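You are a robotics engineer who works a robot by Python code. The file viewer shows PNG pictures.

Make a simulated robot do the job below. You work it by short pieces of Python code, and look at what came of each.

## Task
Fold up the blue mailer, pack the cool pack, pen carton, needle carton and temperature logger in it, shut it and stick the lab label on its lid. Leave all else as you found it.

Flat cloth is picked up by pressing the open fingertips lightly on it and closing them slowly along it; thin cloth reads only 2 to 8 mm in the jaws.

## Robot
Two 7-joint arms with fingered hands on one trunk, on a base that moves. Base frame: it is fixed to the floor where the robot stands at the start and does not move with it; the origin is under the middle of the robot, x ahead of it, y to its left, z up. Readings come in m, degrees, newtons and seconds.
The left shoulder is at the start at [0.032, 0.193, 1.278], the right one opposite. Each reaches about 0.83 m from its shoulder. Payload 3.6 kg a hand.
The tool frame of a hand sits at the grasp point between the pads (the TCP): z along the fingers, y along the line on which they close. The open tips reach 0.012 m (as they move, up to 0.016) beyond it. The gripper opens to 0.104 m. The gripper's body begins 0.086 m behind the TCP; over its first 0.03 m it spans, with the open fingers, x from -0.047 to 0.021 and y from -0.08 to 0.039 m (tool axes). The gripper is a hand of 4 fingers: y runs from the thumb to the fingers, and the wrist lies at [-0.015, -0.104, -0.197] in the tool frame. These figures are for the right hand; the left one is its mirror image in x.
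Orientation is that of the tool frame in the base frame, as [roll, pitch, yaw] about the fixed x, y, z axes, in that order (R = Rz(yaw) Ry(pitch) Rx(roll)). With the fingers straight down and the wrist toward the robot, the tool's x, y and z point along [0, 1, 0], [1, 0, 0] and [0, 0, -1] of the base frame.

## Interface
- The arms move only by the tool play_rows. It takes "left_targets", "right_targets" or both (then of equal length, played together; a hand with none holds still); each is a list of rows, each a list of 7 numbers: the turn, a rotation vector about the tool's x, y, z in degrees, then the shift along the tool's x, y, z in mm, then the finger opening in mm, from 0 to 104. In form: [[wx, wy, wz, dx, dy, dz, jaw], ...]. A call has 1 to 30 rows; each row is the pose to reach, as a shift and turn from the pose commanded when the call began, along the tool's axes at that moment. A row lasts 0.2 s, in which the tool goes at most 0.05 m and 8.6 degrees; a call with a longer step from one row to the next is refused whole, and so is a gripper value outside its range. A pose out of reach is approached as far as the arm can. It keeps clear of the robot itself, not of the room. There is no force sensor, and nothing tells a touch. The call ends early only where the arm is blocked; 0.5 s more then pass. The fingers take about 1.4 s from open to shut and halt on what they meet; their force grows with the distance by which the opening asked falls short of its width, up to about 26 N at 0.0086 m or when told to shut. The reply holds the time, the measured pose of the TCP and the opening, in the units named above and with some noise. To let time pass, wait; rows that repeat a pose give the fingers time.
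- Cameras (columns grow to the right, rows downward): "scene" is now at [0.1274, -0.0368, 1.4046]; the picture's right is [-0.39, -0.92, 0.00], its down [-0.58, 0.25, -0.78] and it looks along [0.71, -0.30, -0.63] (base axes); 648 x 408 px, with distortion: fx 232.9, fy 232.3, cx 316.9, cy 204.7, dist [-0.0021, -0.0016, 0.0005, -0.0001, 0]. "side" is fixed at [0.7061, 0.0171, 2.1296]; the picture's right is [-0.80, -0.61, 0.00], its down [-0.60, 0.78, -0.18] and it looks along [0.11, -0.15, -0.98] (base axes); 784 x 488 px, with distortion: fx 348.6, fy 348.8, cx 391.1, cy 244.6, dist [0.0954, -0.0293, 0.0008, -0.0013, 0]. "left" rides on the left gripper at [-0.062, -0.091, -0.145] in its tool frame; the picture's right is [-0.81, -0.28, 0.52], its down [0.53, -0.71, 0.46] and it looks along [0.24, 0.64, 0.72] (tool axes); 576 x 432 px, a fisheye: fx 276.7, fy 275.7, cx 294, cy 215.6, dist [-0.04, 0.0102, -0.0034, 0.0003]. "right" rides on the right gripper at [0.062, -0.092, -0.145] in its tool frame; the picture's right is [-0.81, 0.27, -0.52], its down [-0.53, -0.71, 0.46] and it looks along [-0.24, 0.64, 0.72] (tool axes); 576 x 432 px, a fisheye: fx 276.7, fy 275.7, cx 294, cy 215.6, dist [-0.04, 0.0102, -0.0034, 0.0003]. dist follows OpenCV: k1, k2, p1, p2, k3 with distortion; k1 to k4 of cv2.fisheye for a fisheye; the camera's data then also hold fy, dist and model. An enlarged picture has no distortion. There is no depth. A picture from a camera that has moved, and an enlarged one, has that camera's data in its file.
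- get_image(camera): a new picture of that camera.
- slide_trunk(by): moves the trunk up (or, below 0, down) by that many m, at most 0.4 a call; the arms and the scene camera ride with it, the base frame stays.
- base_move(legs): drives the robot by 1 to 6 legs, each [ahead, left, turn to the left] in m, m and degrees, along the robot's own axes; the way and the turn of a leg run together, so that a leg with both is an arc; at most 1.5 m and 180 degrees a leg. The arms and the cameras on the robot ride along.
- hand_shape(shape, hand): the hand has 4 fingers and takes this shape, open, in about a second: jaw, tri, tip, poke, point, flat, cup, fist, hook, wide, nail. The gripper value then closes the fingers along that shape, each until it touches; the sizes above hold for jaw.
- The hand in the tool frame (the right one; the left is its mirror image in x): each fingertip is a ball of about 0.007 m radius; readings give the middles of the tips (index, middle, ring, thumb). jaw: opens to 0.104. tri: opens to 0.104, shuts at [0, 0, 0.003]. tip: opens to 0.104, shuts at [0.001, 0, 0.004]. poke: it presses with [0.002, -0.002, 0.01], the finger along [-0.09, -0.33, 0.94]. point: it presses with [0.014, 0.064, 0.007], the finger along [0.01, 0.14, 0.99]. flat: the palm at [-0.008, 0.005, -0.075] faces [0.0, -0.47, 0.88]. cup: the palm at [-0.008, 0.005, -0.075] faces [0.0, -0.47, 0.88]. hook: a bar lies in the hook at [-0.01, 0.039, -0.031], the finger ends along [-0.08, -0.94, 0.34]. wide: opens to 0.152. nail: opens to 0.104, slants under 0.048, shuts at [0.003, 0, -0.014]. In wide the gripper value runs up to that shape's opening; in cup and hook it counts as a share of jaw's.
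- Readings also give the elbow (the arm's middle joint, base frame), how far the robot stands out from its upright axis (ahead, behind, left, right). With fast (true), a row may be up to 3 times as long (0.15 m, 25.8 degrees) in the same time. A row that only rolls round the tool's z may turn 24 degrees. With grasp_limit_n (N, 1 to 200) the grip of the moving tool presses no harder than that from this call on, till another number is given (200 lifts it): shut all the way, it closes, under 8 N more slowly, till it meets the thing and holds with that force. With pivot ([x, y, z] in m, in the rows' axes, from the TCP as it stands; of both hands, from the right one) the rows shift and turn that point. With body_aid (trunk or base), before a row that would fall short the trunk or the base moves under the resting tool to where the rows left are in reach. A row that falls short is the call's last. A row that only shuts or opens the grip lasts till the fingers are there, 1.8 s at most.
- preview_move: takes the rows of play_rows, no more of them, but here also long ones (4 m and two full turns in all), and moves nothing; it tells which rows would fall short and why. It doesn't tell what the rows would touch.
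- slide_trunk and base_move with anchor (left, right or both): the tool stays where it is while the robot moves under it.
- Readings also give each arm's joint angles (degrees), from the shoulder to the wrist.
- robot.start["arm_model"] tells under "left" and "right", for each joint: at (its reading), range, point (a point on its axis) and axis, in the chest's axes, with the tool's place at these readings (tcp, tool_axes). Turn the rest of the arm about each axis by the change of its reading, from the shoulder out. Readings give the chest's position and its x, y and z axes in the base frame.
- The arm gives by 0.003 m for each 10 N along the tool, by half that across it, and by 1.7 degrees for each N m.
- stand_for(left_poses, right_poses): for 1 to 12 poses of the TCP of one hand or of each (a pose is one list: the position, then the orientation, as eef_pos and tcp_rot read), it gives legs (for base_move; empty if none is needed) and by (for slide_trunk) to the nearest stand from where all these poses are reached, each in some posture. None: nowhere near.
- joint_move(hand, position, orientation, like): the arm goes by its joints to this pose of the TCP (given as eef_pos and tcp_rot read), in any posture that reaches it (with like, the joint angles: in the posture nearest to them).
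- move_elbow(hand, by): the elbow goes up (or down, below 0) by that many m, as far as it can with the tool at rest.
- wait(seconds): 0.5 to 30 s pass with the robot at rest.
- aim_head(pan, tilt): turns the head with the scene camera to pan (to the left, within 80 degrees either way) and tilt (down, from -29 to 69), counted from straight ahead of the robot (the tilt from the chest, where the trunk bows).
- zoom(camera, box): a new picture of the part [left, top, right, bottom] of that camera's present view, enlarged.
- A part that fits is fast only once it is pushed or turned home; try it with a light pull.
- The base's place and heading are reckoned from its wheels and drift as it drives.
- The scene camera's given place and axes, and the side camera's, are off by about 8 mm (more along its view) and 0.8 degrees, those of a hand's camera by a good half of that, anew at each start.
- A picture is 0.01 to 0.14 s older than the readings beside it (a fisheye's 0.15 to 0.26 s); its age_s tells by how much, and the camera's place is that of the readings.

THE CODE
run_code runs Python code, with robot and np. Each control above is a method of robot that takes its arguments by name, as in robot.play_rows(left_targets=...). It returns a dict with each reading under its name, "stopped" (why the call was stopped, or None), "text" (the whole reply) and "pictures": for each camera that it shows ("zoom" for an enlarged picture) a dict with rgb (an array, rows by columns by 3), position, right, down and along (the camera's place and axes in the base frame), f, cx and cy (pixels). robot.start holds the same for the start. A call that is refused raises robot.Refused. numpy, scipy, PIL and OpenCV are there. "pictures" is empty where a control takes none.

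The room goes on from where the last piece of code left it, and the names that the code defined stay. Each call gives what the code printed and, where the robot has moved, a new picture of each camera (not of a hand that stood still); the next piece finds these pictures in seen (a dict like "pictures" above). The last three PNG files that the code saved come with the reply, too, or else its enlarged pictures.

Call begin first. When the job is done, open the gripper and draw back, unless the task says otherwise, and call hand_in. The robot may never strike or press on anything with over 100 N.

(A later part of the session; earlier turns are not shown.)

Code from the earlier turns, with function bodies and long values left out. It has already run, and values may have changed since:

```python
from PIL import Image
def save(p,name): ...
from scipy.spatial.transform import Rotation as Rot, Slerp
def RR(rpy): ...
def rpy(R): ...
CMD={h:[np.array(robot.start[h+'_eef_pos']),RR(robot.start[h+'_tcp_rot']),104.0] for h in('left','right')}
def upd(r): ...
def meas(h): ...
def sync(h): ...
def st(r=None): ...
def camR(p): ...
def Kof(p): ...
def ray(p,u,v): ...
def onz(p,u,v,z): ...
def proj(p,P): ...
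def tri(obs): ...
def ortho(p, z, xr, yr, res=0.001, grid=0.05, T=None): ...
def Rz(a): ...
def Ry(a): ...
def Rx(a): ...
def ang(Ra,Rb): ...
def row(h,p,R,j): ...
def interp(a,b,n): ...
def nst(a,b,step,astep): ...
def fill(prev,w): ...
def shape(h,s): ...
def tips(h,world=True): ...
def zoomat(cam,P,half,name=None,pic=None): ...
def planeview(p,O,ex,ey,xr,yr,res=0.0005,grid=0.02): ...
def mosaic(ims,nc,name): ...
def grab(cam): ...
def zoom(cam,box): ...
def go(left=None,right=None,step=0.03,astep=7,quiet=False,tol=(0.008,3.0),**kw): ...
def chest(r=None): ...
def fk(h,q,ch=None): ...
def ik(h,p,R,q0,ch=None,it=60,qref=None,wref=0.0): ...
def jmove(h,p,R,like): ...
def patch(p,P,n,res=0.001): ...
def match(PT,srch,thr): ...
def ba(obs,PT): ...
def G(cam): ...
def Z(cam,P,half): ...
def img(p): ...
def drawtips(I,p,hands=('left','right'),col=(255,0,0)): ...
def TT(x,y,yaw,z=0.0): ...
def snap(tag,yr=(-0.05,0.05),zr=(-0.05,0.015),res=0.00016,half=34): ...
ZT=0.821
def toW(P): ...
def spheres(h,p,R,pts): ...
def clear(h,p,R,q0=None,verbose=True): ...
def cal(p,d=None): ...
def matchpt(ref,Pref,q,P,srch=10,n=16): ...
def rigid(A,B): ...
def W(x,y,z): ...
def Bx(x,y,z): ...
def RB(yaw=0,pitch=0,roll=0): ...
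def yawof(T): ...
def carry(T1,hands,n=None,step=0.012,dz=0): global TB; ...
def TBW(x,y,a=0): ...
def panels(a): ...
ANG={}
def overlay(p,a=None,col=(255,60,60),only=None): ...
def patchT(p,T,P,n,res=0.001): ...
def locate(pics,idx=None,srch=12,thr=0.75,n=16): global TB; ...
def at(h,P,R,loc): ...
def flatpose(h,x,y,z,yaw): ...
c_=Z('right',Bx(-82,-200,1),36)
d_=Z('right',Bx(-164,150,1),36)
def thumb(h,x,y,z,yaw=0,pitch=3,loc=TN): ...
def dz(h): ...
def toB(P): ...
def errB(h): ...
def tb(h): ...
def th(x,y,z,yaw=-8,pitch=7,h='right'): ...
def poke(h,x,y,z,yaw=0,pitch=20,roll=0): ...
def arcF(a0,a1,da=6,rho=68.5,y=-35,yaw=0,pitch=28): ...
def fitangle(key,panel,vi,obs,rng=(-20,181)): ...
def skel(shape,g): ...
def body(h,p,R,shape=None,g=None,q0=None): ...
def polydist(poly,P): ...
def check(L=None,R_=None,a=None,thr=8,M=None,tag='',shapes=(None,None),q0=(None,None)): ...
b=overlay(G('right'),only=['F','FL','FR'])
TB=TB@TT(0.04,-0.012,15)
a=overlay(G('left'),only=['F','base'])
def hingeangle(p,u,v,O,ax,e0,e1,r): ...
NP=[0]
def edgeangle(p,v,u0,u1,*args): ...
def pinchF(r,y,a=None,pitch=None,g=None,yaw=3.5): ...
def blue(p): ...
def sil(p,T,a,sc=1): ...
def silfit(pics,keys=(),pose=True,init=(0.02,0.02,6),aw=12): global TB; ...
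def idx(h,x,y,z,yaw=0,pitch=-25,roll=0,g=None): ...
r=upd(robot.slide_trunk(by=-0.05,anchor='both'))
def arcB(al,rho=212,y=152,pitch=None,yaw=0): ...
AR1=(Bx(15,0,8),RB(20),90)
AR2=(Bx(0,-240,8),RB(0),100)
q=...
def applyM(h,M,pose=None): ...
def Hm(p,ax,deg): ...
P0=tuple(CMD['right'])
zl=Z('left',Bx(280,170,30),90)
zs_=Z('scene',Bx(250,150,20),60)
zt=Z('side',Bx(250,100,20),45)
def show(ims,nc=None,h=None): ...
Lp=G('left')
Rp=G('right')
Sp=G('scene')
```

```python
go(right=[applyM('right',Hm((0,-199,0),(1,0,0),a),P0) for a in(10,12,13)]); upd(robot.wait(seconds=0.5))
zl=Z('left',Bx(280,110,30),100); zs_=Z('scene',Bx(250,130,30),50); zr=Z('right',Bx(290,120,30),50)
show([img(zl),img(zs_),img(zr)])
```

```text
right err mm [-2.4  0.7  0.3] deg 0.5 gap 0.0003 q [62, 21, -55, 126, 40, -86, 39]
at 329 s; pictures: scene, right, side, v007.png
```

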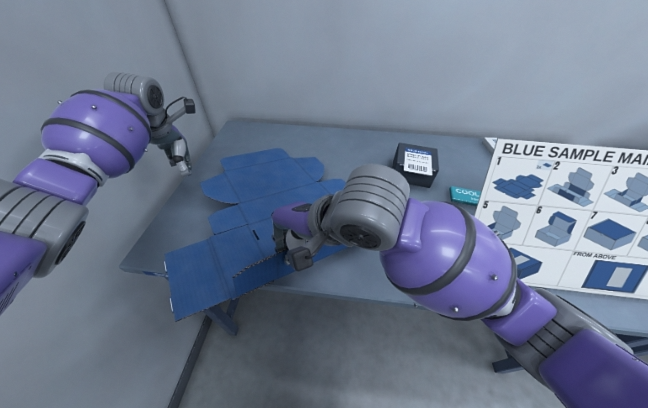

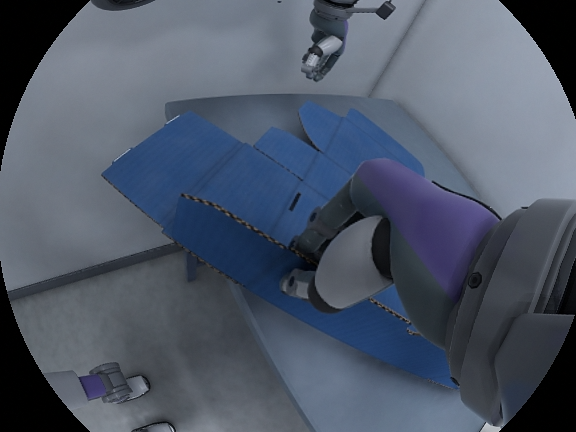

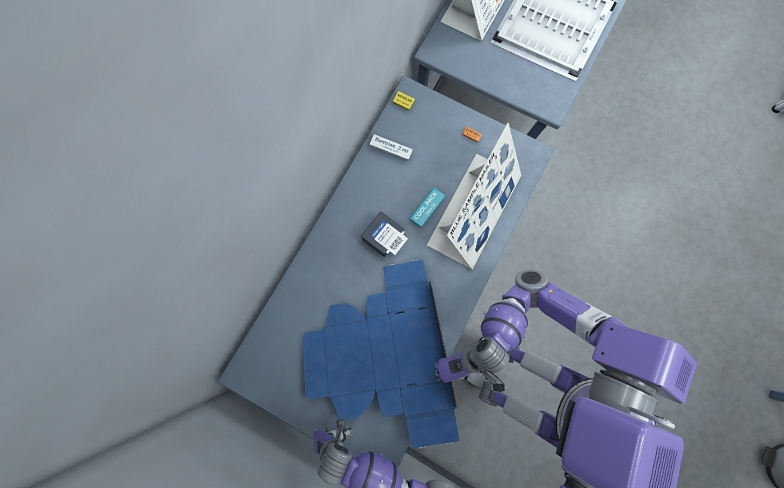

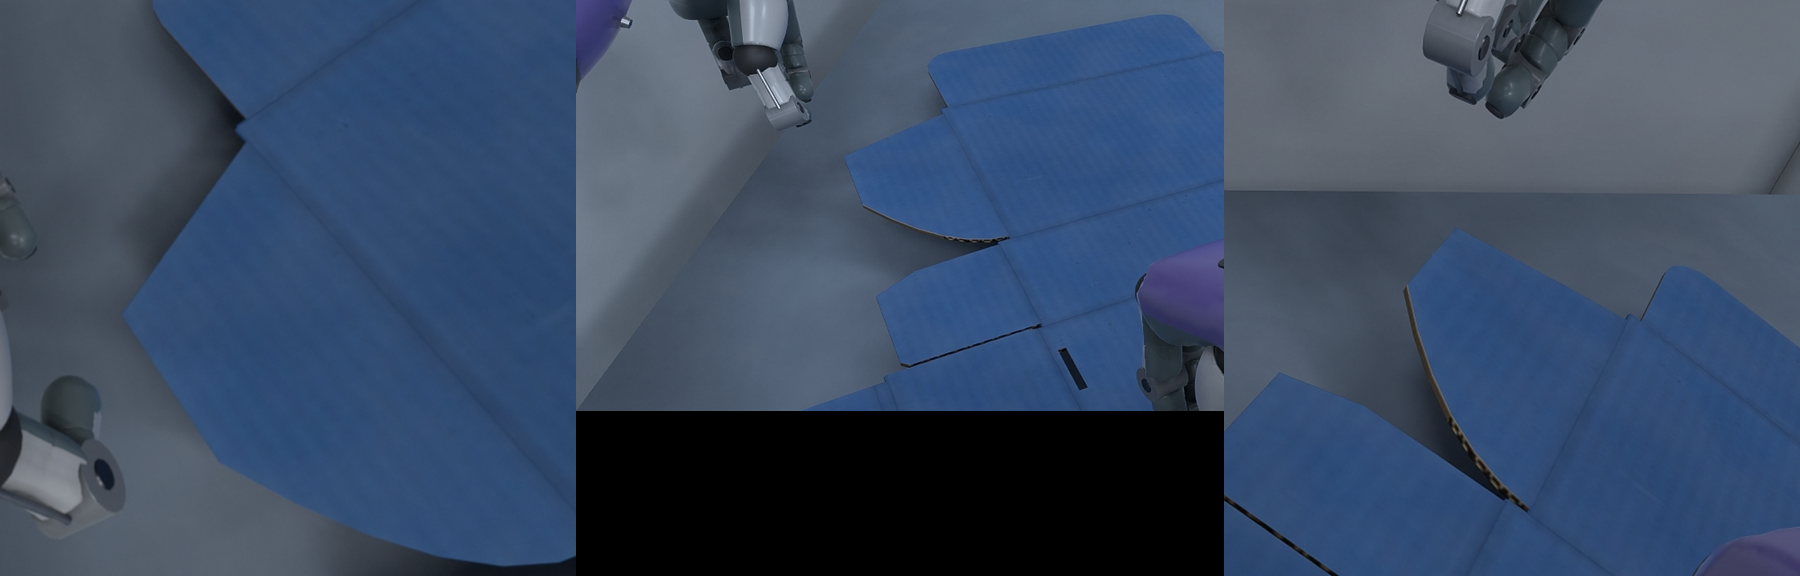

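```python
C={}
for nm,o in dict(dust_far=[(zl,123,316),(zs_,845-576,157),(zr,1456-1224,228)],dust_near=[(zl,219,461),(zs_,862-576,205),(zr,1408-1224,287)],lid_corner=[(zl,236,128),(zs_,943-576,109),(zr,1629-1224,315)]).items():
    P,e=tri(o); C[nm]=toB(P)[0]; print(nm,toB(P),e)
```

```text
dust_far [[287.4035 148.0149  56.0901]] [0.0014, 0.0011, 0.0007]
dust_near [[232.9564 152.4335  57.8675]] [0.0012, 0.0005, 0.0012]
lid_corner [[315.3999  73.6024  41.7097]] [0.002, 0.0017, 0.0005]
at 329 s; pictures: none, as the robot has not moved
```

```python
AF=dict(ANG)
for w in(idx('left',317,118,34,-10,-30),idx('left',288,118,34,-10,-30)): check(w,thr=-50)
go(left=[idx('left',317,118,85,-10,-30),idx('left',317,118,34,-10,-30)],step=0.015)
a=Z('left',tips('left')[0],80); b=Z('right',tips('left')[0],45)
go(left=[idx('left',288,116,34,-10,-30)],step=0.008); upd(robot.wait(seconds=0.5))
c_=Z('left',tips('left')[0],80); d_=Z('right',tips('left')[0],45)
show([img(a),img(b),img(c_),img(d_)],h=440)
```

```text
L q=[92, 21, -35, 19, 37, -77, 21] IKFAIL 0.009
 L q=[82, 26, -33, 40, 38, -85, 29]
left OFF mm [-0.9259 -2.7568 26.0913] deg 0.4
stopped: None
time_s: 330.8
left_eef_pos: [0.6365, 0.381, 0.8844]
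left_tcp_rot: [-150.3, 0.3, 131.8]
left_finger_gap: 0.0443
left_shape: nail
left_fingertips: [[-0.0011, 0.0294, -0.0136], [0.0094, -0.0036, -0.0469], [0.0247, -0.007, -0.0548], [-0.0012, -0.0303, -0.0151]]
left_joint angles: [94.6, 20.9, -33.9, 17.3, 36.4, -79.2, 20.1]
left_elbow: [0.3742, 0.2729, 1.149]
left hand out of reach, approached as far as the arm can: row 6 (row 6: the arm is stretched; short by 0.013 m and 0.0 degrees)
right_eef_pos: [0.4418, 0.0696, 0.9494]
right_tcp_rot: [-179.6, -12.9, 141.9]
right_finger_gap: 0.0003
right_shape: jaw
right_fingertips: [[0.0057, 0.0054, 0.0038], [-0.0106, 0.0039, 0.0027], [-0.0277, 0.0028, 0.0003], [0.0002, -0.0081, 0.0017]]
right_joint angles: [62.4, 21.1, -54.8, 125.7, 40.2, -85.6, 38.8]
right_elbow: [0.4028, -0.3037, 0.9999]
left joints allow a turn about the tool's z of: [10.0, 0.0]
trunk travel left (down, up): [-0.45, 0.086]
robot x, y, heading: [0.0901, -0.0752, 11.5]
stands out: [0.7, 0.26, 0.417, 0.353]
chest position: [0.1287, -0.0689, 1.2296]
chest axes: [[0.9015, 0.1811, -0.393], [-0.197, 0.9804, -0.0001], [0.3853, 0.0775, 0.9195]]
head pan, tilt: [5.0, 47.9]
Traceback (most recent call last):
  File "code55", line 4, in <module>
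    go(left=[idx('left',317,118,85,-10,-30),idx('left',317,118,34,-10,-30)],step=0.015)
    ~~^^^^^^^^^^^^^^^^^^^^^^^^^^^^^^^^^^^^^^^^^^^^^^^^^^^^^^^^^^^^^^^^^^^^^^^^^^^^^^^^^
  File "code12", line 25, in go
    raise RuntimeError('move fell short')
RuntimeError: move fell short
at 331 s; pictures: scene, left, side
```

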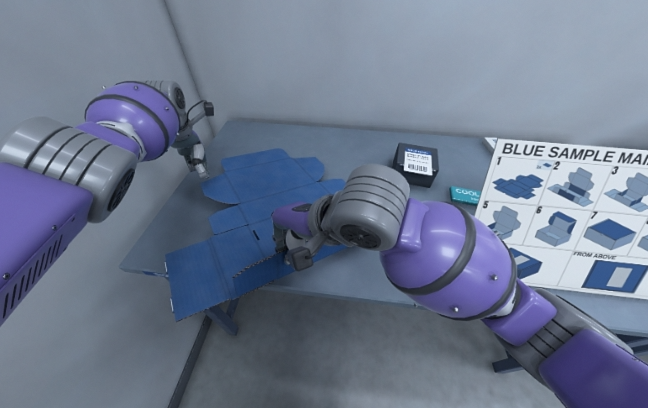

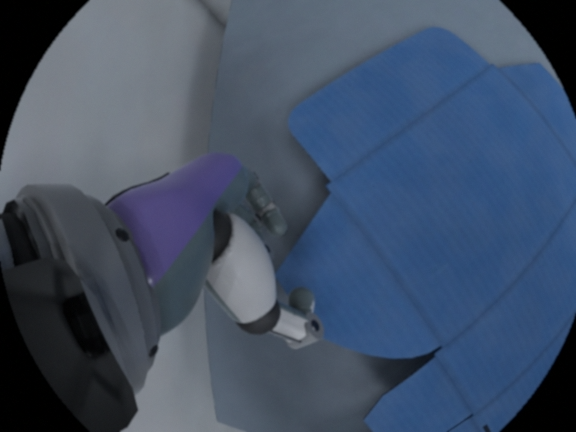

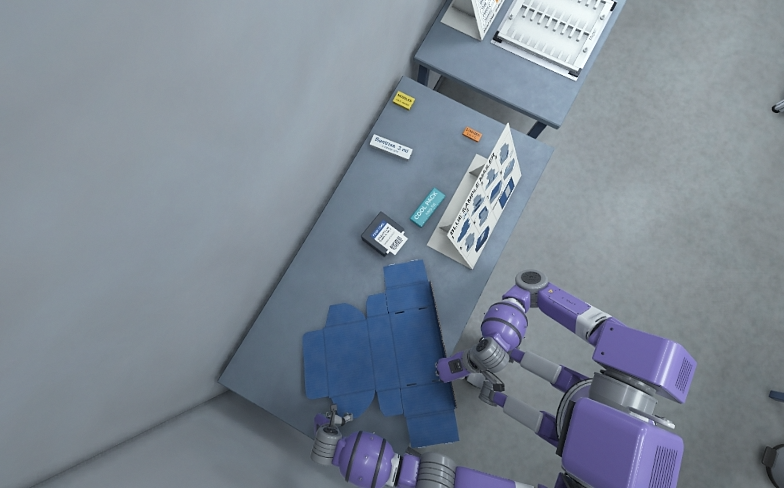

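```python
r=upd(robot.slide_trunk(by=-0.03,anchor='both')); print(r['stopped'],r['chest position'],errB('left'),errB('right')); sync('left');sync('right')
check(idx('left',317,118,34,-10,-30),thr=-50)
go(left=[idx('left',316,118,34,-10,-30)],step=0.015)
a=Z('left',tips('left')[0],80); b=Z('right',tips('left')[0],45)
go(left=[idx('left',288,116,34,-10,-30)],step=0.008); upd(robot.wait(seconds=0.5))
c_=Z('left',tips('left')[0],80); d_=Z('right',tips('left')[0],45)
show([img(a),img(b),img(c_),img(d_)],h=440)
```

```text
None [0.1362, -0.0677, 1.1989] [ 1.   1.6 -0.3] [-0.8  2.2  0.6]
 L q=[94, 25, -36, 28, 39, -84, 24]
left err mm [-0.8 -0.9 -0.2] deg 0.4 gap 0.0443 q [93, 25, -36, 30, 40, -85, 25]
left err mm [ 1.4 -0.4  0.6] deg 0.5 gap 0.0445 q [86, 30, -35, 49, 41, -92, 33]
at 335 s; pictures: scene, left, side, v008.png
```

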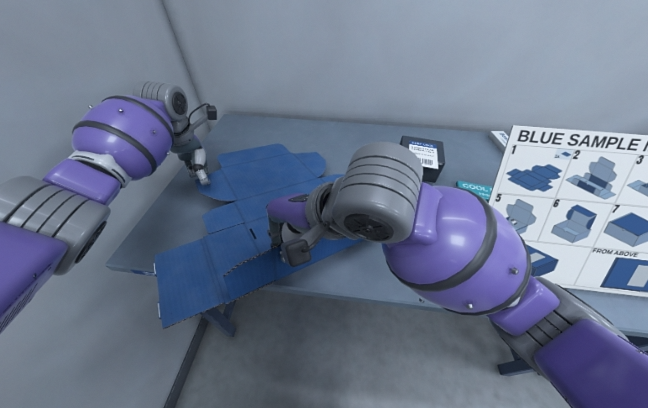

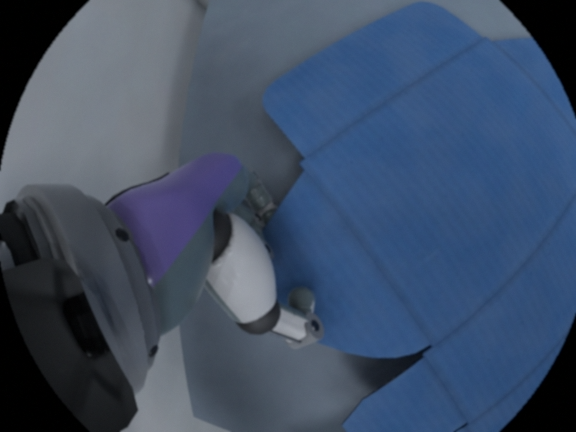

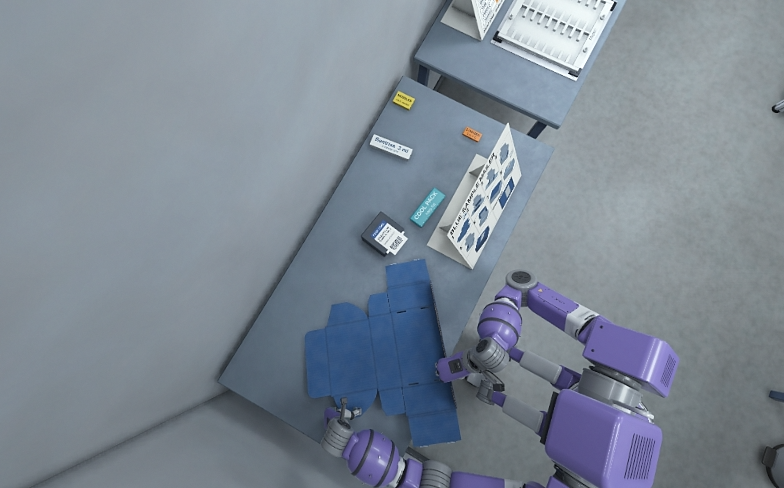

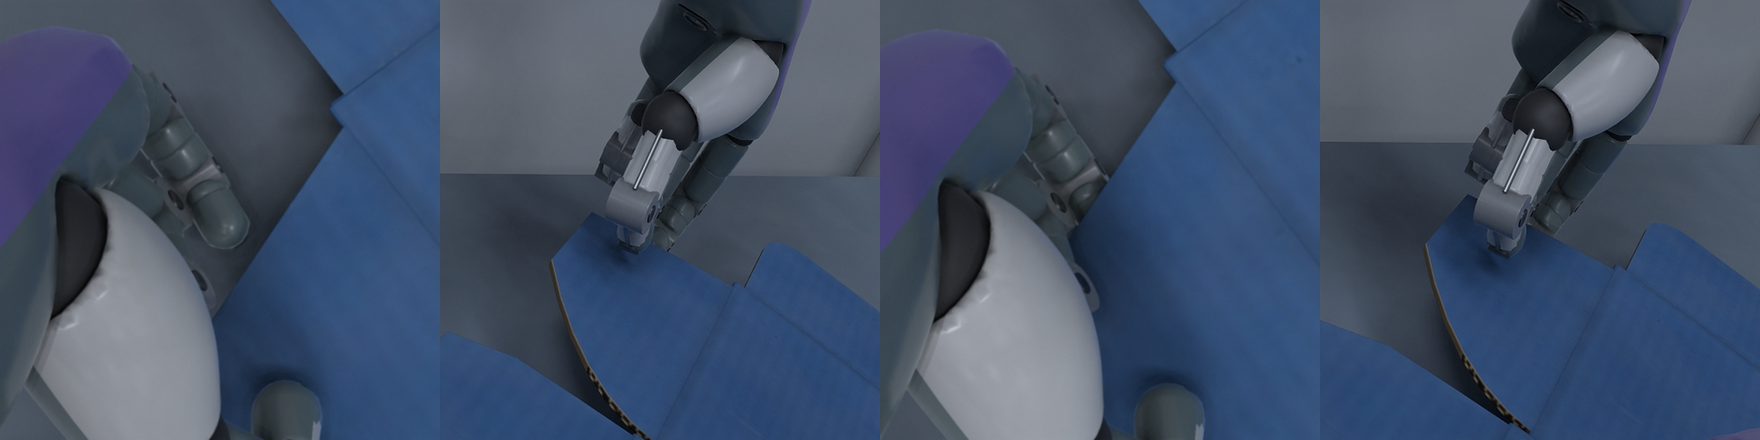

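```python
P1=tuple(CMD['right'])
go(right=[applyM('right',Hm((0,-199,0),(1,0,0),a),P0) for a in(11,9,7,5,3,1.5,0)])
go(right=[(None,None,40)],quiet=True); go(right=[(CMD['right'][0]+[0,0,0.06],None,None)])
upd(robot.wait(seconds=0.5))
ANG.update(B=8,lid=4); z1=Z('side',Bx(80,0,0),110); silfit([z1]); locate([z1],[0,1,2,3,6,7,24,25,22],srch=10)
print(toB(tips('left')[0])); show([overlay(z1),img(Z('left',tips('left')[0],90))],h=488)
```

```text
right err mm [-0.3 -0.7 -0.3] deg 0.5 gap 0.0003 q [66, 16, -68, 127, 22, -92, 42]
right err mm [ 0.4 -0.6  0.6] deg 0.5 gap 0.0392 q [73, 13, -63, 130, 30, -101, 45]
silfit W [ 0.1126 -0.4311] yaw 36.2 {}
locate failed 1
[[295.6862 155.8719  35.9138]]
at 339 s; pictures: scene, right, side, v009.png
```

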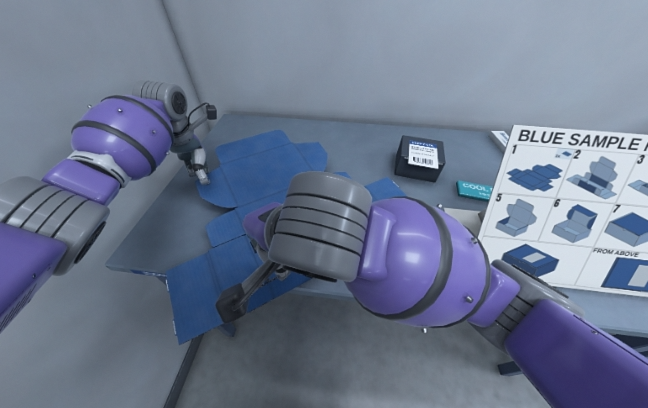

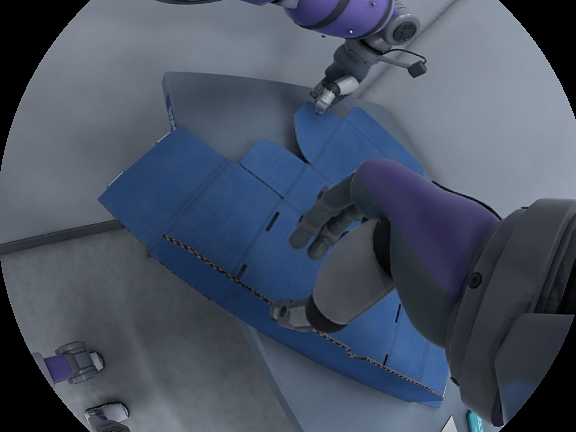

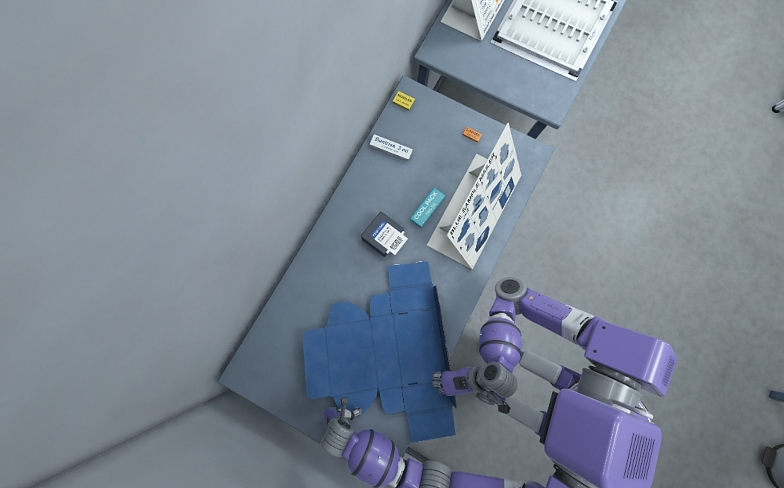

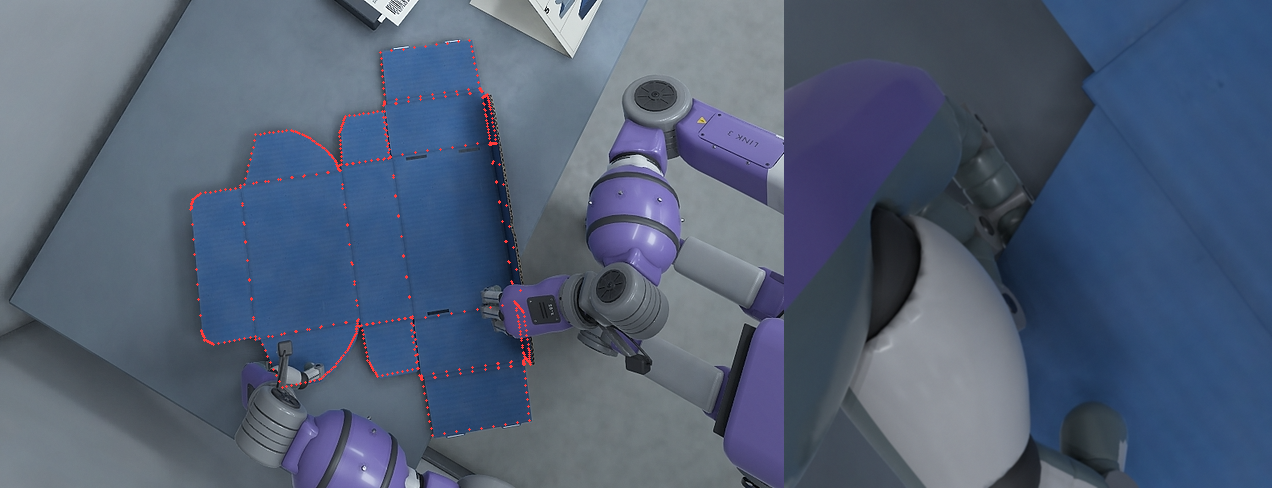

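```python
AR1=(Bx(6,35,7),RB(22),90); check(R_=AR1,thr=3)
go(right=[(Bx(0,45,125),RB(22),90),(Bx(6,35,35),None,None)])
go(right=[AR1],step=0.005,tol=(0.014,4))
z1=Z('side',Bx(80,0,0),110); locate([z1],[0,1,2,3,4,5,6,7,24,25,26,27],srch=10); print(toB(tips('left')[0]))
def arcB(al,rho=215,y=154,pitch=None,yaw=None):
    pitch=np.interp(al,[10,25,45,70,140],[-30,-20,-5,12,20]) if pitch is None else pitch
    yaw=np.interp(al,[10,45],[-4,-15]) if yaw is None else yaw
    a=np.radians(al); return idx('left',82+rho*np.cos(a),y,1.5+rho*np.sin(a),yaw,pitch)
q=(None,None)
for al in(12,30,50,70,80):
    q=check(arcB(al,np.interp(al,[10,40],[215,211])),None,dict(ANG,B=al-6,lid=13),tag=al,thr=2,q0=q)
go(left=[arcB(al,np.interp(al,[10,40],[215,211])) for al in np.arange(12,41,3)])
show([img(Z('left',tips('left')[0],90)),img(Z('right',tips('left')[0],60))],h=450)
```

```text
R q=[72, 20, -66, 102, 42, -65, 13] |base:midtip -7,idxtip -7,thbtip -6 |table:midtip -3
right err mm [-1.1 -0.4 -0.5] deg 0.4 gap 0.0912 q [71, 19, -61, 104, 43, -71, 11]
right err mm [ 0.4 -0.7  5.4] deg 1.0 gap 0.0903 q [69, 20, -62, 102, 41, -67, 10]
n 7 shift [-1.6648 -0.2043] turn -0.05 res 0.34 W [ 0.1114 -0.4323] yaw 36.16
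[[296.7277 156.2357  35.116 ]]
12 L q=[84, 31, -34, 54, 41, -93, 34] |DL:idxtip 0,idx2 2
30 L q=[77, 40, -32, 84, 40, -97, 42] |DL:idxtip 0,idx2 2
50 L q=[69, 48, -29, 111, 37, -98, 50] |DL:idxtip 0,mid1 1,idx2 2
70 L q=[63, 52, -30, 134, 25, -102, 62] |DL:idxtip 0,mid1 1
80 L q=[64, 50, -32, 141, 24, -109, 65] |DL:idxtip 0
left err mm [-0.3  0.7  0.8] deg 0.2 gap 0.0447 q [73, 44, -30, 98, 38, -98, 45]
at 346 s; pictures: scene, right, left, side, v010.png
```

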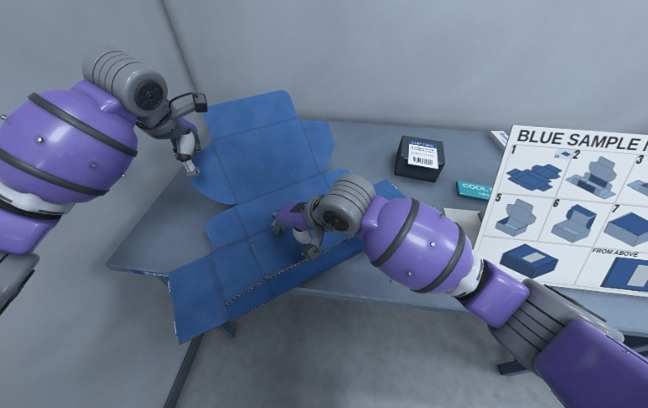

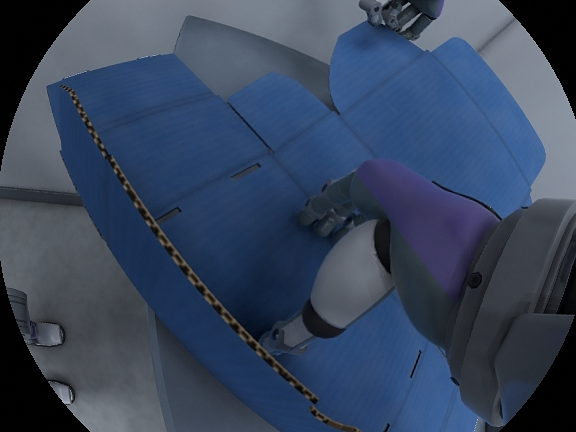

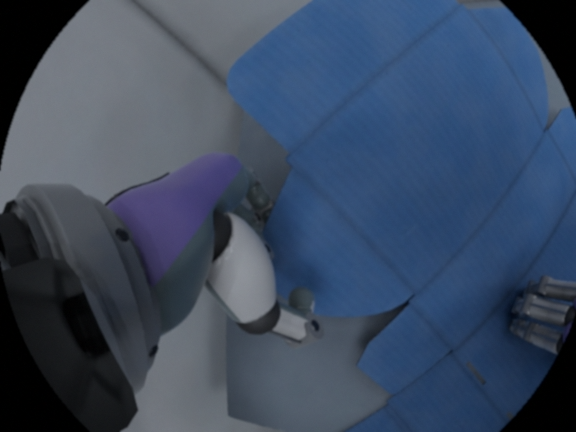

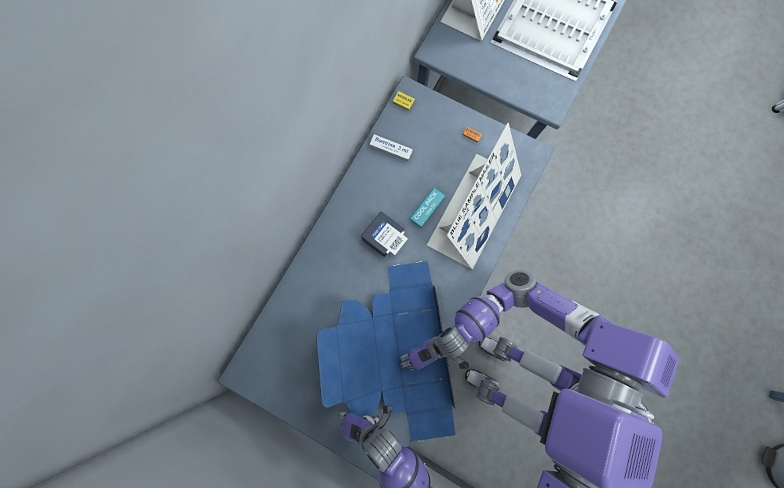

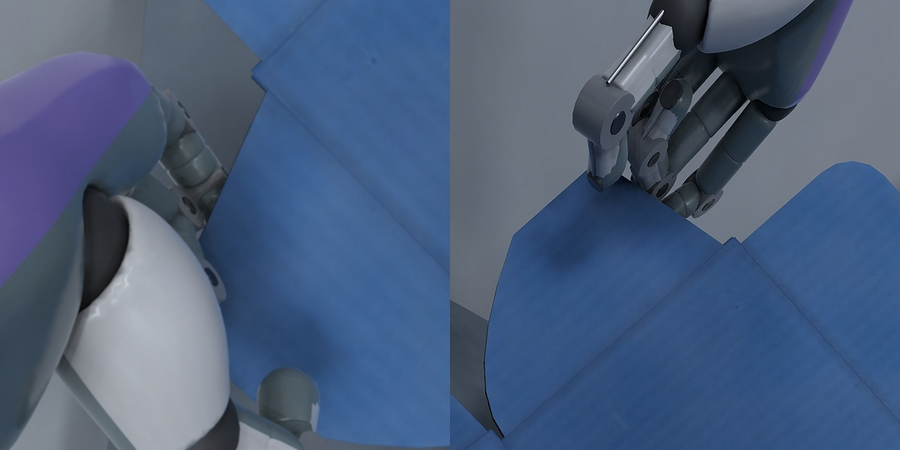

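```python
go(left=[arcB(al,210) for al in np.arange(42,77,3)]); upd(robot.wait(seconds=0.5))
ANG.update(B=68,lid=15); z1=Z('side',Bx(80,0,50),90); Rp=G('right'); Sp=Z('scene',Bx(150,0,150),130)
silfit([z1,Rp,Sp],['B','lid','tuck','DL'],pose=False); a=overlay(Sp)
go(left=[arcB(al,212) for al in np.arange(72,27,-4)]); upd(robot.wait(seconds=0.5))
ANG.update(B=35,lid=0,DL=0); z1=Z('side',Bx(80,0,50),90); Rp=G('right'); Sp=Z('scene',Bx(150,0,100),130)
silfit([z1,Rp,Sp],['B','lid','tuck','DL'],pose=False); show([a,overlay(Sp),overlay(Rp)],h=400)
```

```text
left err mm [ 0.6 -1.7  0.6] deg 0.3 gap 0.0437 q [63, 50, -31, 137, 24, -107, 63]
silfit W [ 0.1114 -0.4323] yaw 36.2 {'B': 66.8, 'lid': 15.5, 'tuck': 0.4, 'DL': 10.8}
left err mm [0.3 0.5 2.7] deg 0.1 gap 0.0446 q [77, 39, -32, 82, 40, -98, 41]
silfit W [ 0.1114 -0.4323] yaw 36.2 {'B': 29.7, 'lid': 0.7, 'tuck': 3.7, 'DL': 4.0}
at 352 s; pictures: scene, left, side, v011.png
```

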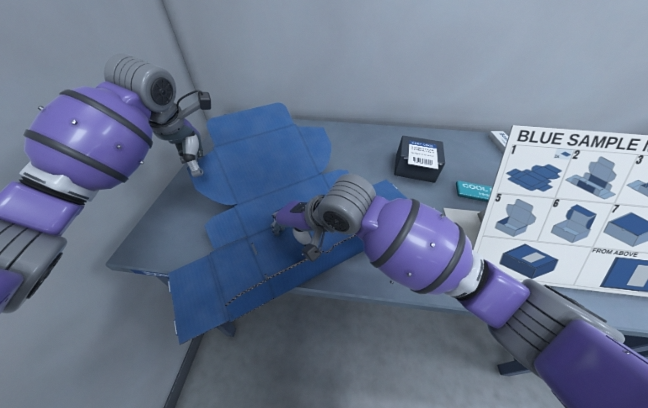

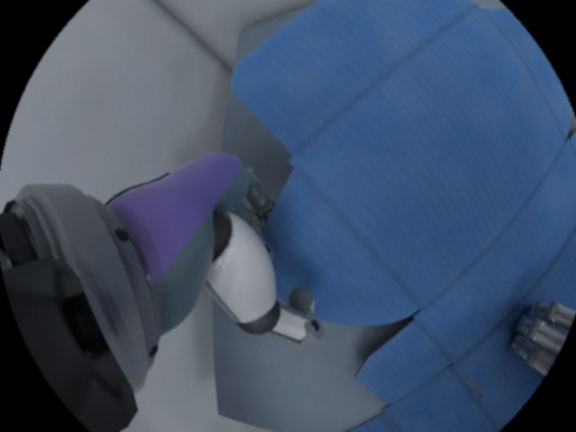

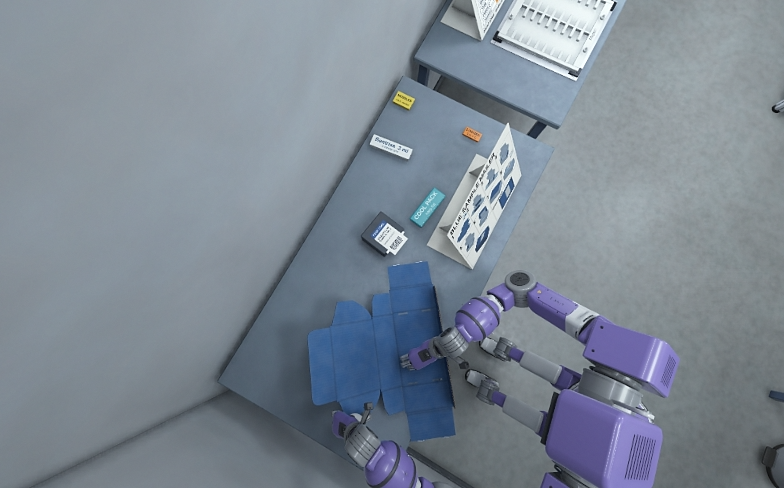

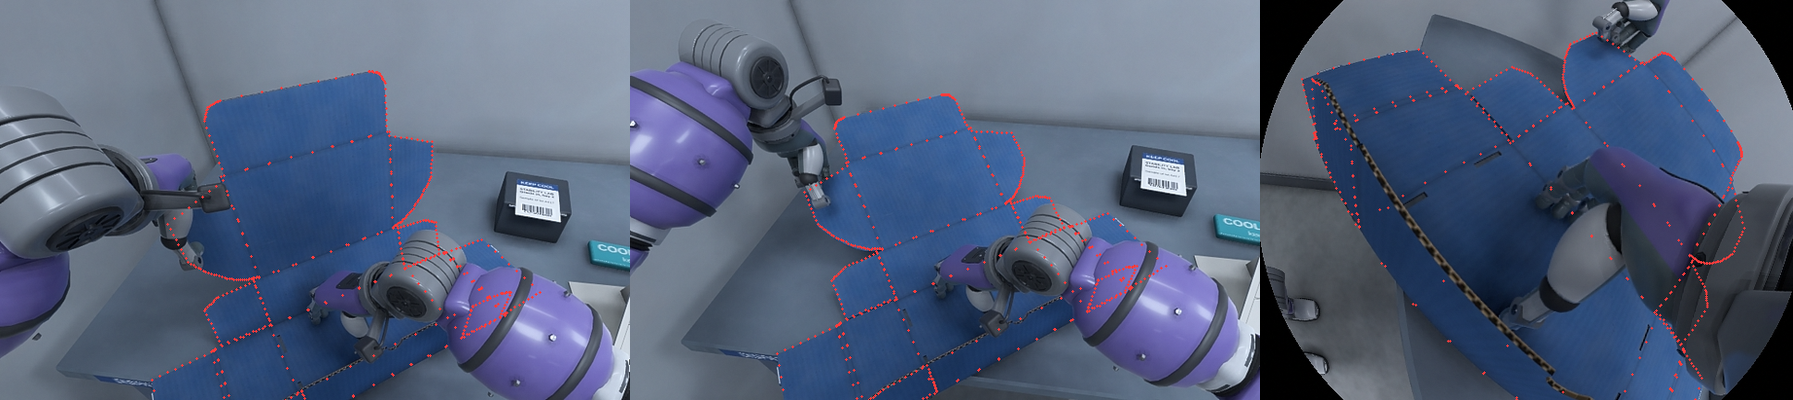

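```python
go(left=[arcB(22,213),arcB(18,216)],quiet=True)
p=toB(tips('left')[0])[0]
go(left=[idx('left',p[0]+22,158,p[2]+4,-6,-24),idx('left',p[0]+15,215,p[2]+70,-15,-10),(Bx(160,290,190),RB(-35,10),None)],step=0.015)
go(right=[(Bx(6,35,40),None,None),(Bx(-20,35,130),RB(10),None)],tol=(0.01,4))
r=upd(robot.slide_trunk(by=0.05)); sync('left');sync('right')
z1=Z('side',Bx(80,0,50),100); Lp=G('left'); Sp=Z('scene',Bx(100,0,80),130)
silfit([z1,Sp,G('right')],['B','lid','F'],init=(0.004,0.004,1),aw=5)
go(right=[pinchF(140,-40,pitch=0,g=40,yaw=0),pinchF(60,-40,pitch=0,yaw=0)],step=0.02)
go(right=[(None,None,0)],grasp_limit_n=22)
z1=Z('side',Bx(80,0,50),100); silfit([z1])
carry(TBW(0.13,-0.41,24),('right',))
z1=Z('side',Bx(80,0,50),100); silfit([z1])
carry(TBW(0.15,-0.395,12),('right',))
go(right=[(None,None,40)],quiet=True); go(right=[(CMD['right'][0]+[0,0,0.07],None,None)])
z1=Z('side',Bx(80,0,50),100); silfit([z1]); locate([z1],[0,1,2,3,4,5,6,7,24,25,26,27],srch=10); show([overlay(z1)])
```

```text
left err mm [ 0.9 -0.1  0.1] deg 0.3 gap 0.0444 q [11, 67, 29, 128, 59, -71, 26]
right err mm [-0.1 -2.1 -1. ] deg 0.5 gap 0.0888 q [76, 19, -55, 119, 40, -90, 30]
silfit W [ 0.0932 -0.4397] yaw 38.7 {'B': 5.8, 'lid': -10.2, 'F': 96.7}
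right err mm [-1.6  1.2  2.2] deg 0.3 gap 0.0387 q [47, 33, -48, 121, 30, -75, 22]
right err mm [-1.8  1.2  2.1] deg 0.4 gap 0.0001 q [47, 33, -48, 121, 30, -75, 22]
silfit W [ 0.0927 -0.4483] yaw 38.5 {}
right err mm [1.  1.1 1.5] deg 0.2 gap 0.0001 q [48, 20, -50, 114, 15, -84, 35]
silfit W [ 0.1369 -0.4126] yaw 20.6 {}
right err mm [-1.   0.1  0.9] deg 0.4 gap 0.0001 q [49, 12, -52, 110, 6, -89, 42]
right err mm [-0.4  0.5  1.5] deg 0.3 gap 0.0391 q [57, 12, -51, 116, 13, -100, 44]
silfit W [ 0.145  -0.3963] yaw 12.0 {}
n 4 shift [-1.2393 -0.8053] turn -0.07 res 0.74 W [ 0.144  -0.3973] yaw 11.92
at 371 s; pictures: scene, right, left, side, v012.png
```

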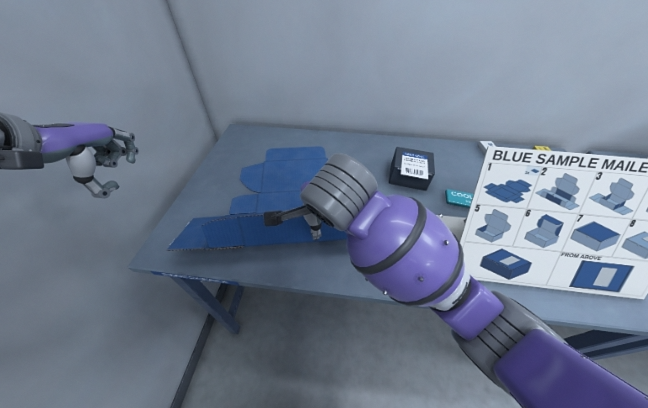

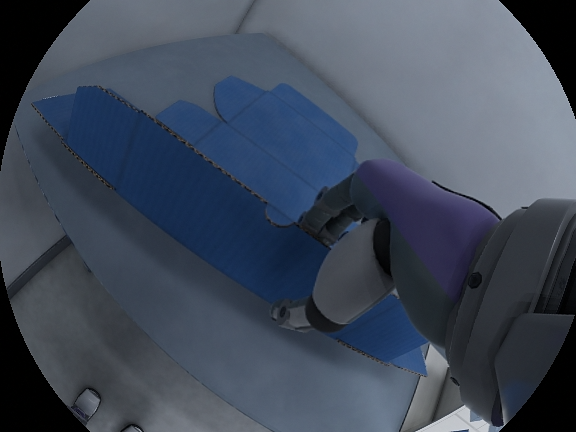

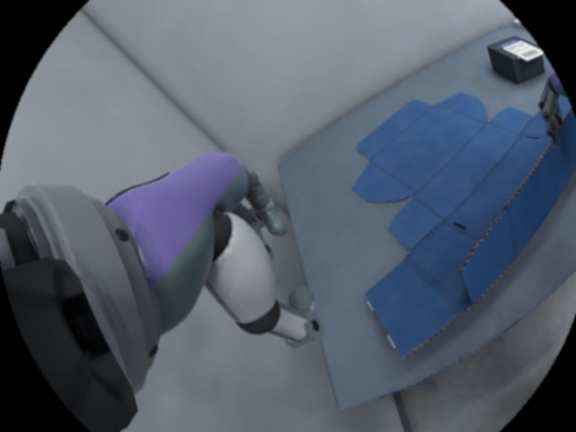

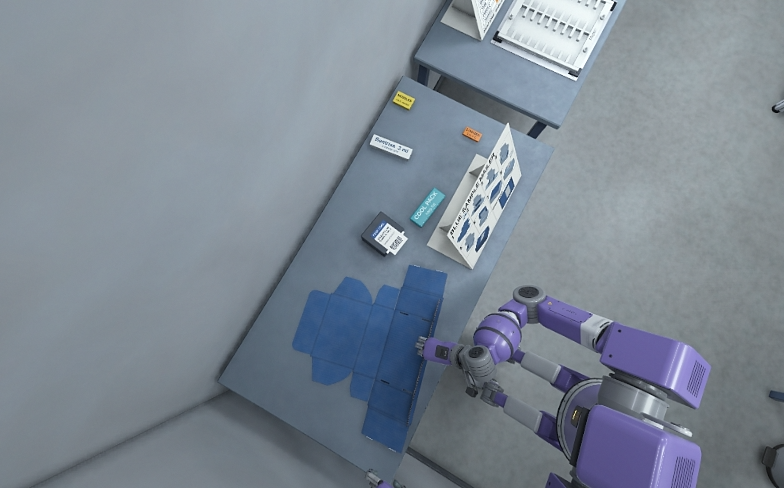

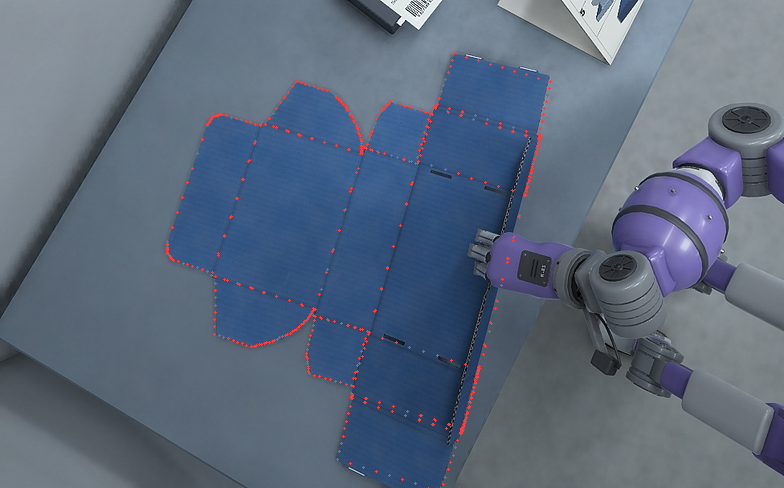

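```python
_panels=panels
def panels(a):
    P,T=_panels(a); t=a.get('tilt',0)
    if t:
        M=Hm((82,0,0),(0,1,0),t); P={k:v@M[:3,:3].T+M[:3,3] for k,v in P.items()}; T={k:M@v for k,v in T.items()}
    return P,T
ANG.update(tilt=18,B=22,lid=0,F=90,DL=0,tuck=0)
z1=Z('side',Bx(80,0,50),100); Lp=G('left'); Sp=Z('scene',Bx(100,0,80),130)
silfit([z1,Lp,G('right')],['tilt','B','lid','F'],init=(0.004,0.004,1),aw=5); show([overlay(Lp),overlay(G('right'))]); st()
AR2=(Bx(0,-245,7),RB(15),100)
check(R_=AR2,a=dict(ANG,tilt=0)); check(R_=(Bx(0,-245,120),RB(15),100))
q=(np.array([77,39,-32,82,40,-98,41.]),None)
def arcB(al,rho=212,y=154,pitch=None,yaw=-8):
    pitch=np.interp(al,[10,25,45,70,110,140],[-25,-12,0,15,15,10]) if pitch is None else pitch
    a=np.radians(al); return idx('left',82+rho*np.cos(a),y,1.5+rho*np.sin(a),yaw,pitch)
q=check(arcB(20,236),AR2,dict(ANG,tilt=0,B=25,lid=0),thr=2,q0=q)
for al in(25,50,80,100,120,140):
    q=check(arcB(al),AR2,dict(ANG,tilt=0,B=al-8,lid=15,DL=8),tag=al,thr=2,q0=q)
```

```text
silfit W [ 0.1425 -0.3963] yaw 11.8 {'tilt': 23.0, 'B': 21.4, 'lid': 2.5, 'F': 88.5}
t 370.7 stopped None
  left [0.4565, 0.3756, 1.0608] [170.2, -0.3, 100.4] gap 0.0444 nail q [14.2, 65.9, 20.8, 125.6, 57.3, -72.1, 24.6] elb [0.0569, 0.4073, 1.127]
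  right [0.5265, 0.0451, 0.9536] [180.0, 0.1, 115.2] gap 0.0391 jaw q [56.9, 11.8, -51.1, 115.7, 12.8, -99.7, 44.0] elb [0.3769, -0.2564, 1.0069]
 R q=[53, 36, -42, 89, 41, -56, 9] |SR:idxtip 8 |TR:idxtip 2,idx2 3 |IR:midtip -7,idxtip -7,thbtip -6 |table:midtip -3
 R q=[58, 37, -34, 100, 45, -74, 11]
 L q=[91, 15, -46, 21, 43, -64, 2] IKFAIL 0.089; R q=[53, 36, -42, 89, 41, -56, 9] |TR:idxtip 2 |IR:midtip -7,idxtip -7,thbtip -6 |table:midtip -3
25 L q=[92, 16, -52, 21, 51, -59, 3] IKFAIL 0.038 |DL:mid1 -1; R q=[53, 36, -42, 89, 41, -56, 9] |TR:idxtip 2 |IR:midtip -7,idxtip -7,thbtip -6 |table:midtip -3
50 L q=[80, 38, -51, 72, 44, -63, 28] |DL:mid1 0; R q=[53, 36, -42, 89, 41, -56, 9] |TR:idxtip 2 |IR:midtip -7,idxtip -7,thbtip -6 |table:midtip -3
80 L q=[66, 56, -47, 111, 31, -66, 51]; R q=[53, 36, -42, 89, 41, -56, 9] |TR:idxtip 2 |IR:midtip -7,idxtip -7,thbtip -6 |table:midtip -3
100 L q=[59, 64, -46, 128, 28, -71, 60]; R q=[53, 36, -42, 89, 41, -56, 9] |TR:idxtip 2 |IR:midtip -7,idxtip -7,thbtip -6 |table:midtip -3
120 L q=[51, 70, -47, 141, 21, -74, 70]; R q=[53, 36, -42, 89, 41, -56, 9] |TR:idxtip 2 |IR:midtip -7,idxtip -7,thbtip -6 |table:midtip -3
140 L q=[41, 72, -52, 142, 11, -74, 77] IKFAIL 0.044; R q=[53, 36, -42, 89, 41, -56, 9] |TR:idxtip 2 |IR:midtip -7,idxtip -7,thbtip -6 |table:midtip -3
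at 371 s; pictures: v013.png
```

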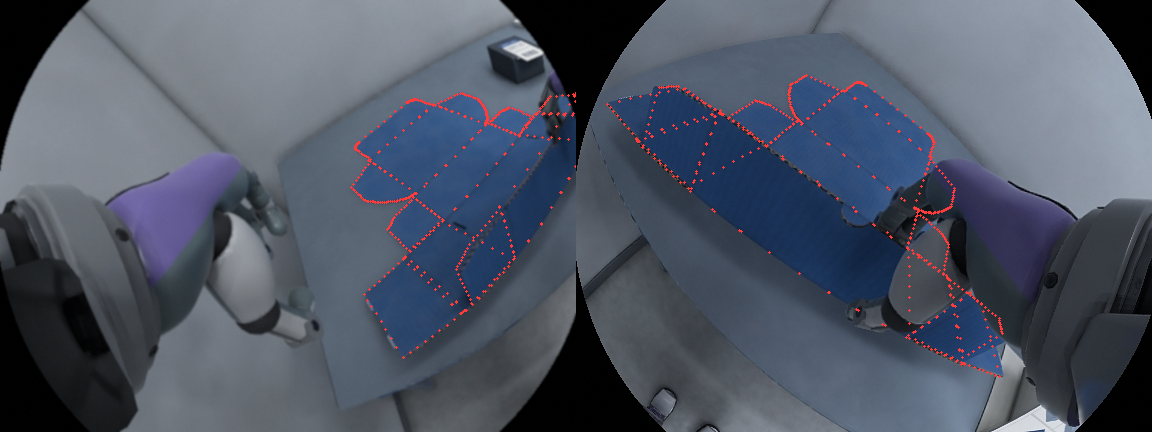

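```python
go(right=[(CMD['right'][0]+[0,0,0.075],None,None)],quiet=True)
go(right=[(Bx(-20,-200,200),RB(10,5),100)],left=[(W(0.17,-0.15,ZT+0.24),RB(-10,5),None)])
st()
r=upd(robot.base_move(legs=[[0.07,0.0,0]],anchor='both')); print(r['stopped'],r['robot x, y, heading'],errB('left'),errB('right')); sync('left');sync('right')
check(R_=(Bx(0,-245,70),RB(15),100))
go(right=[(Bx(0,-245,130),RB(15),100),(Bx(0,-245,72),RB(15),100)],step=0.02)
go(right=[(Bx(0,-245,20),RB(15),100)],step=0.008)
ANG.update(tilt=0,B=24,lid=-2)
z1=Z('side',Bx(80,0,50),100); Lp=G('left'); silfit([z1,Lp],['tilt','B','lid'],init=(0.004,0.004,1),aw=5); show([overlay(Lp),overlay(z1)]); st()
```

```text
left err mm [ 0.1 -0.4  0.8] deg 0.4 gap 0.0444 q [60, 55, -21, 107, 50, -82, 26]
right err mm [0.5 2.  2.1] deg 0.2 gap 0.0951 q [66, 38, -38, 116, 42, -84, 30]
t 373.5 stopped None
  left [0.5625, 0.3463, 1.0618] [174.8, 0.4, 101.2] gap 0.0444 nail q [60.1, 55.1, -20.6, 107.3, 49.8, -81.5, 26.3] elb [0.1883, 0.3979, 1.1146]
  right [0.6294, -0.0925, 1.0231] [175.1, -0.1, 121.3] gap 0.0951 jaw q [65.5, 38.4, -38.5, 115.6, 42.0, -83.5, 29.9] elb [0.4044, -0.3942, 1.078]
None [0.1613, -0.0641, 11.2] [1.  0.7 0.6] [-1.   2.4  1.9]
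 R q=[48, 47, -40, 113, 41, -66, 22] |IR:thbtip -2,thb2 4
right err mm [ 0.9 -0.5  0.6] deg 0.3 gap 0.0979 q [48, 46, -39, 113, 41, -66, 21]
right err mm [2.9 0.2 0.6] deg 0.3 gap 0.0979 q [44, 44, -41, 107, 37, -59, 19]
silfit W [ 0.138  -0.3954] yaw 11.2 {'tilt': -2.7, 'B': 16.4, 'lid': 1.2}
t 379.5 stopped None
  left [0.5635, 0.3478, 1.0614] [174.6, 0.5, 101.3] gap 0.0444 nail q [43.8, 66.6, -9.8, 122.8, 54.8, -78.8, 34.5] elb [0.1872, 0.4308, 1.1371]
  right [0.6667, -0.129, 0.8416] [-179.8, -0.1, 126.4] gap 0.0979 jaw q [44.0, 44.1, -41.0, 107.0, 37.1, -59.3, 18.8] elb [0.3981, -0.4194, 1.0329]
at 379 s; pictures: scene, right, left, side, v014.png
```

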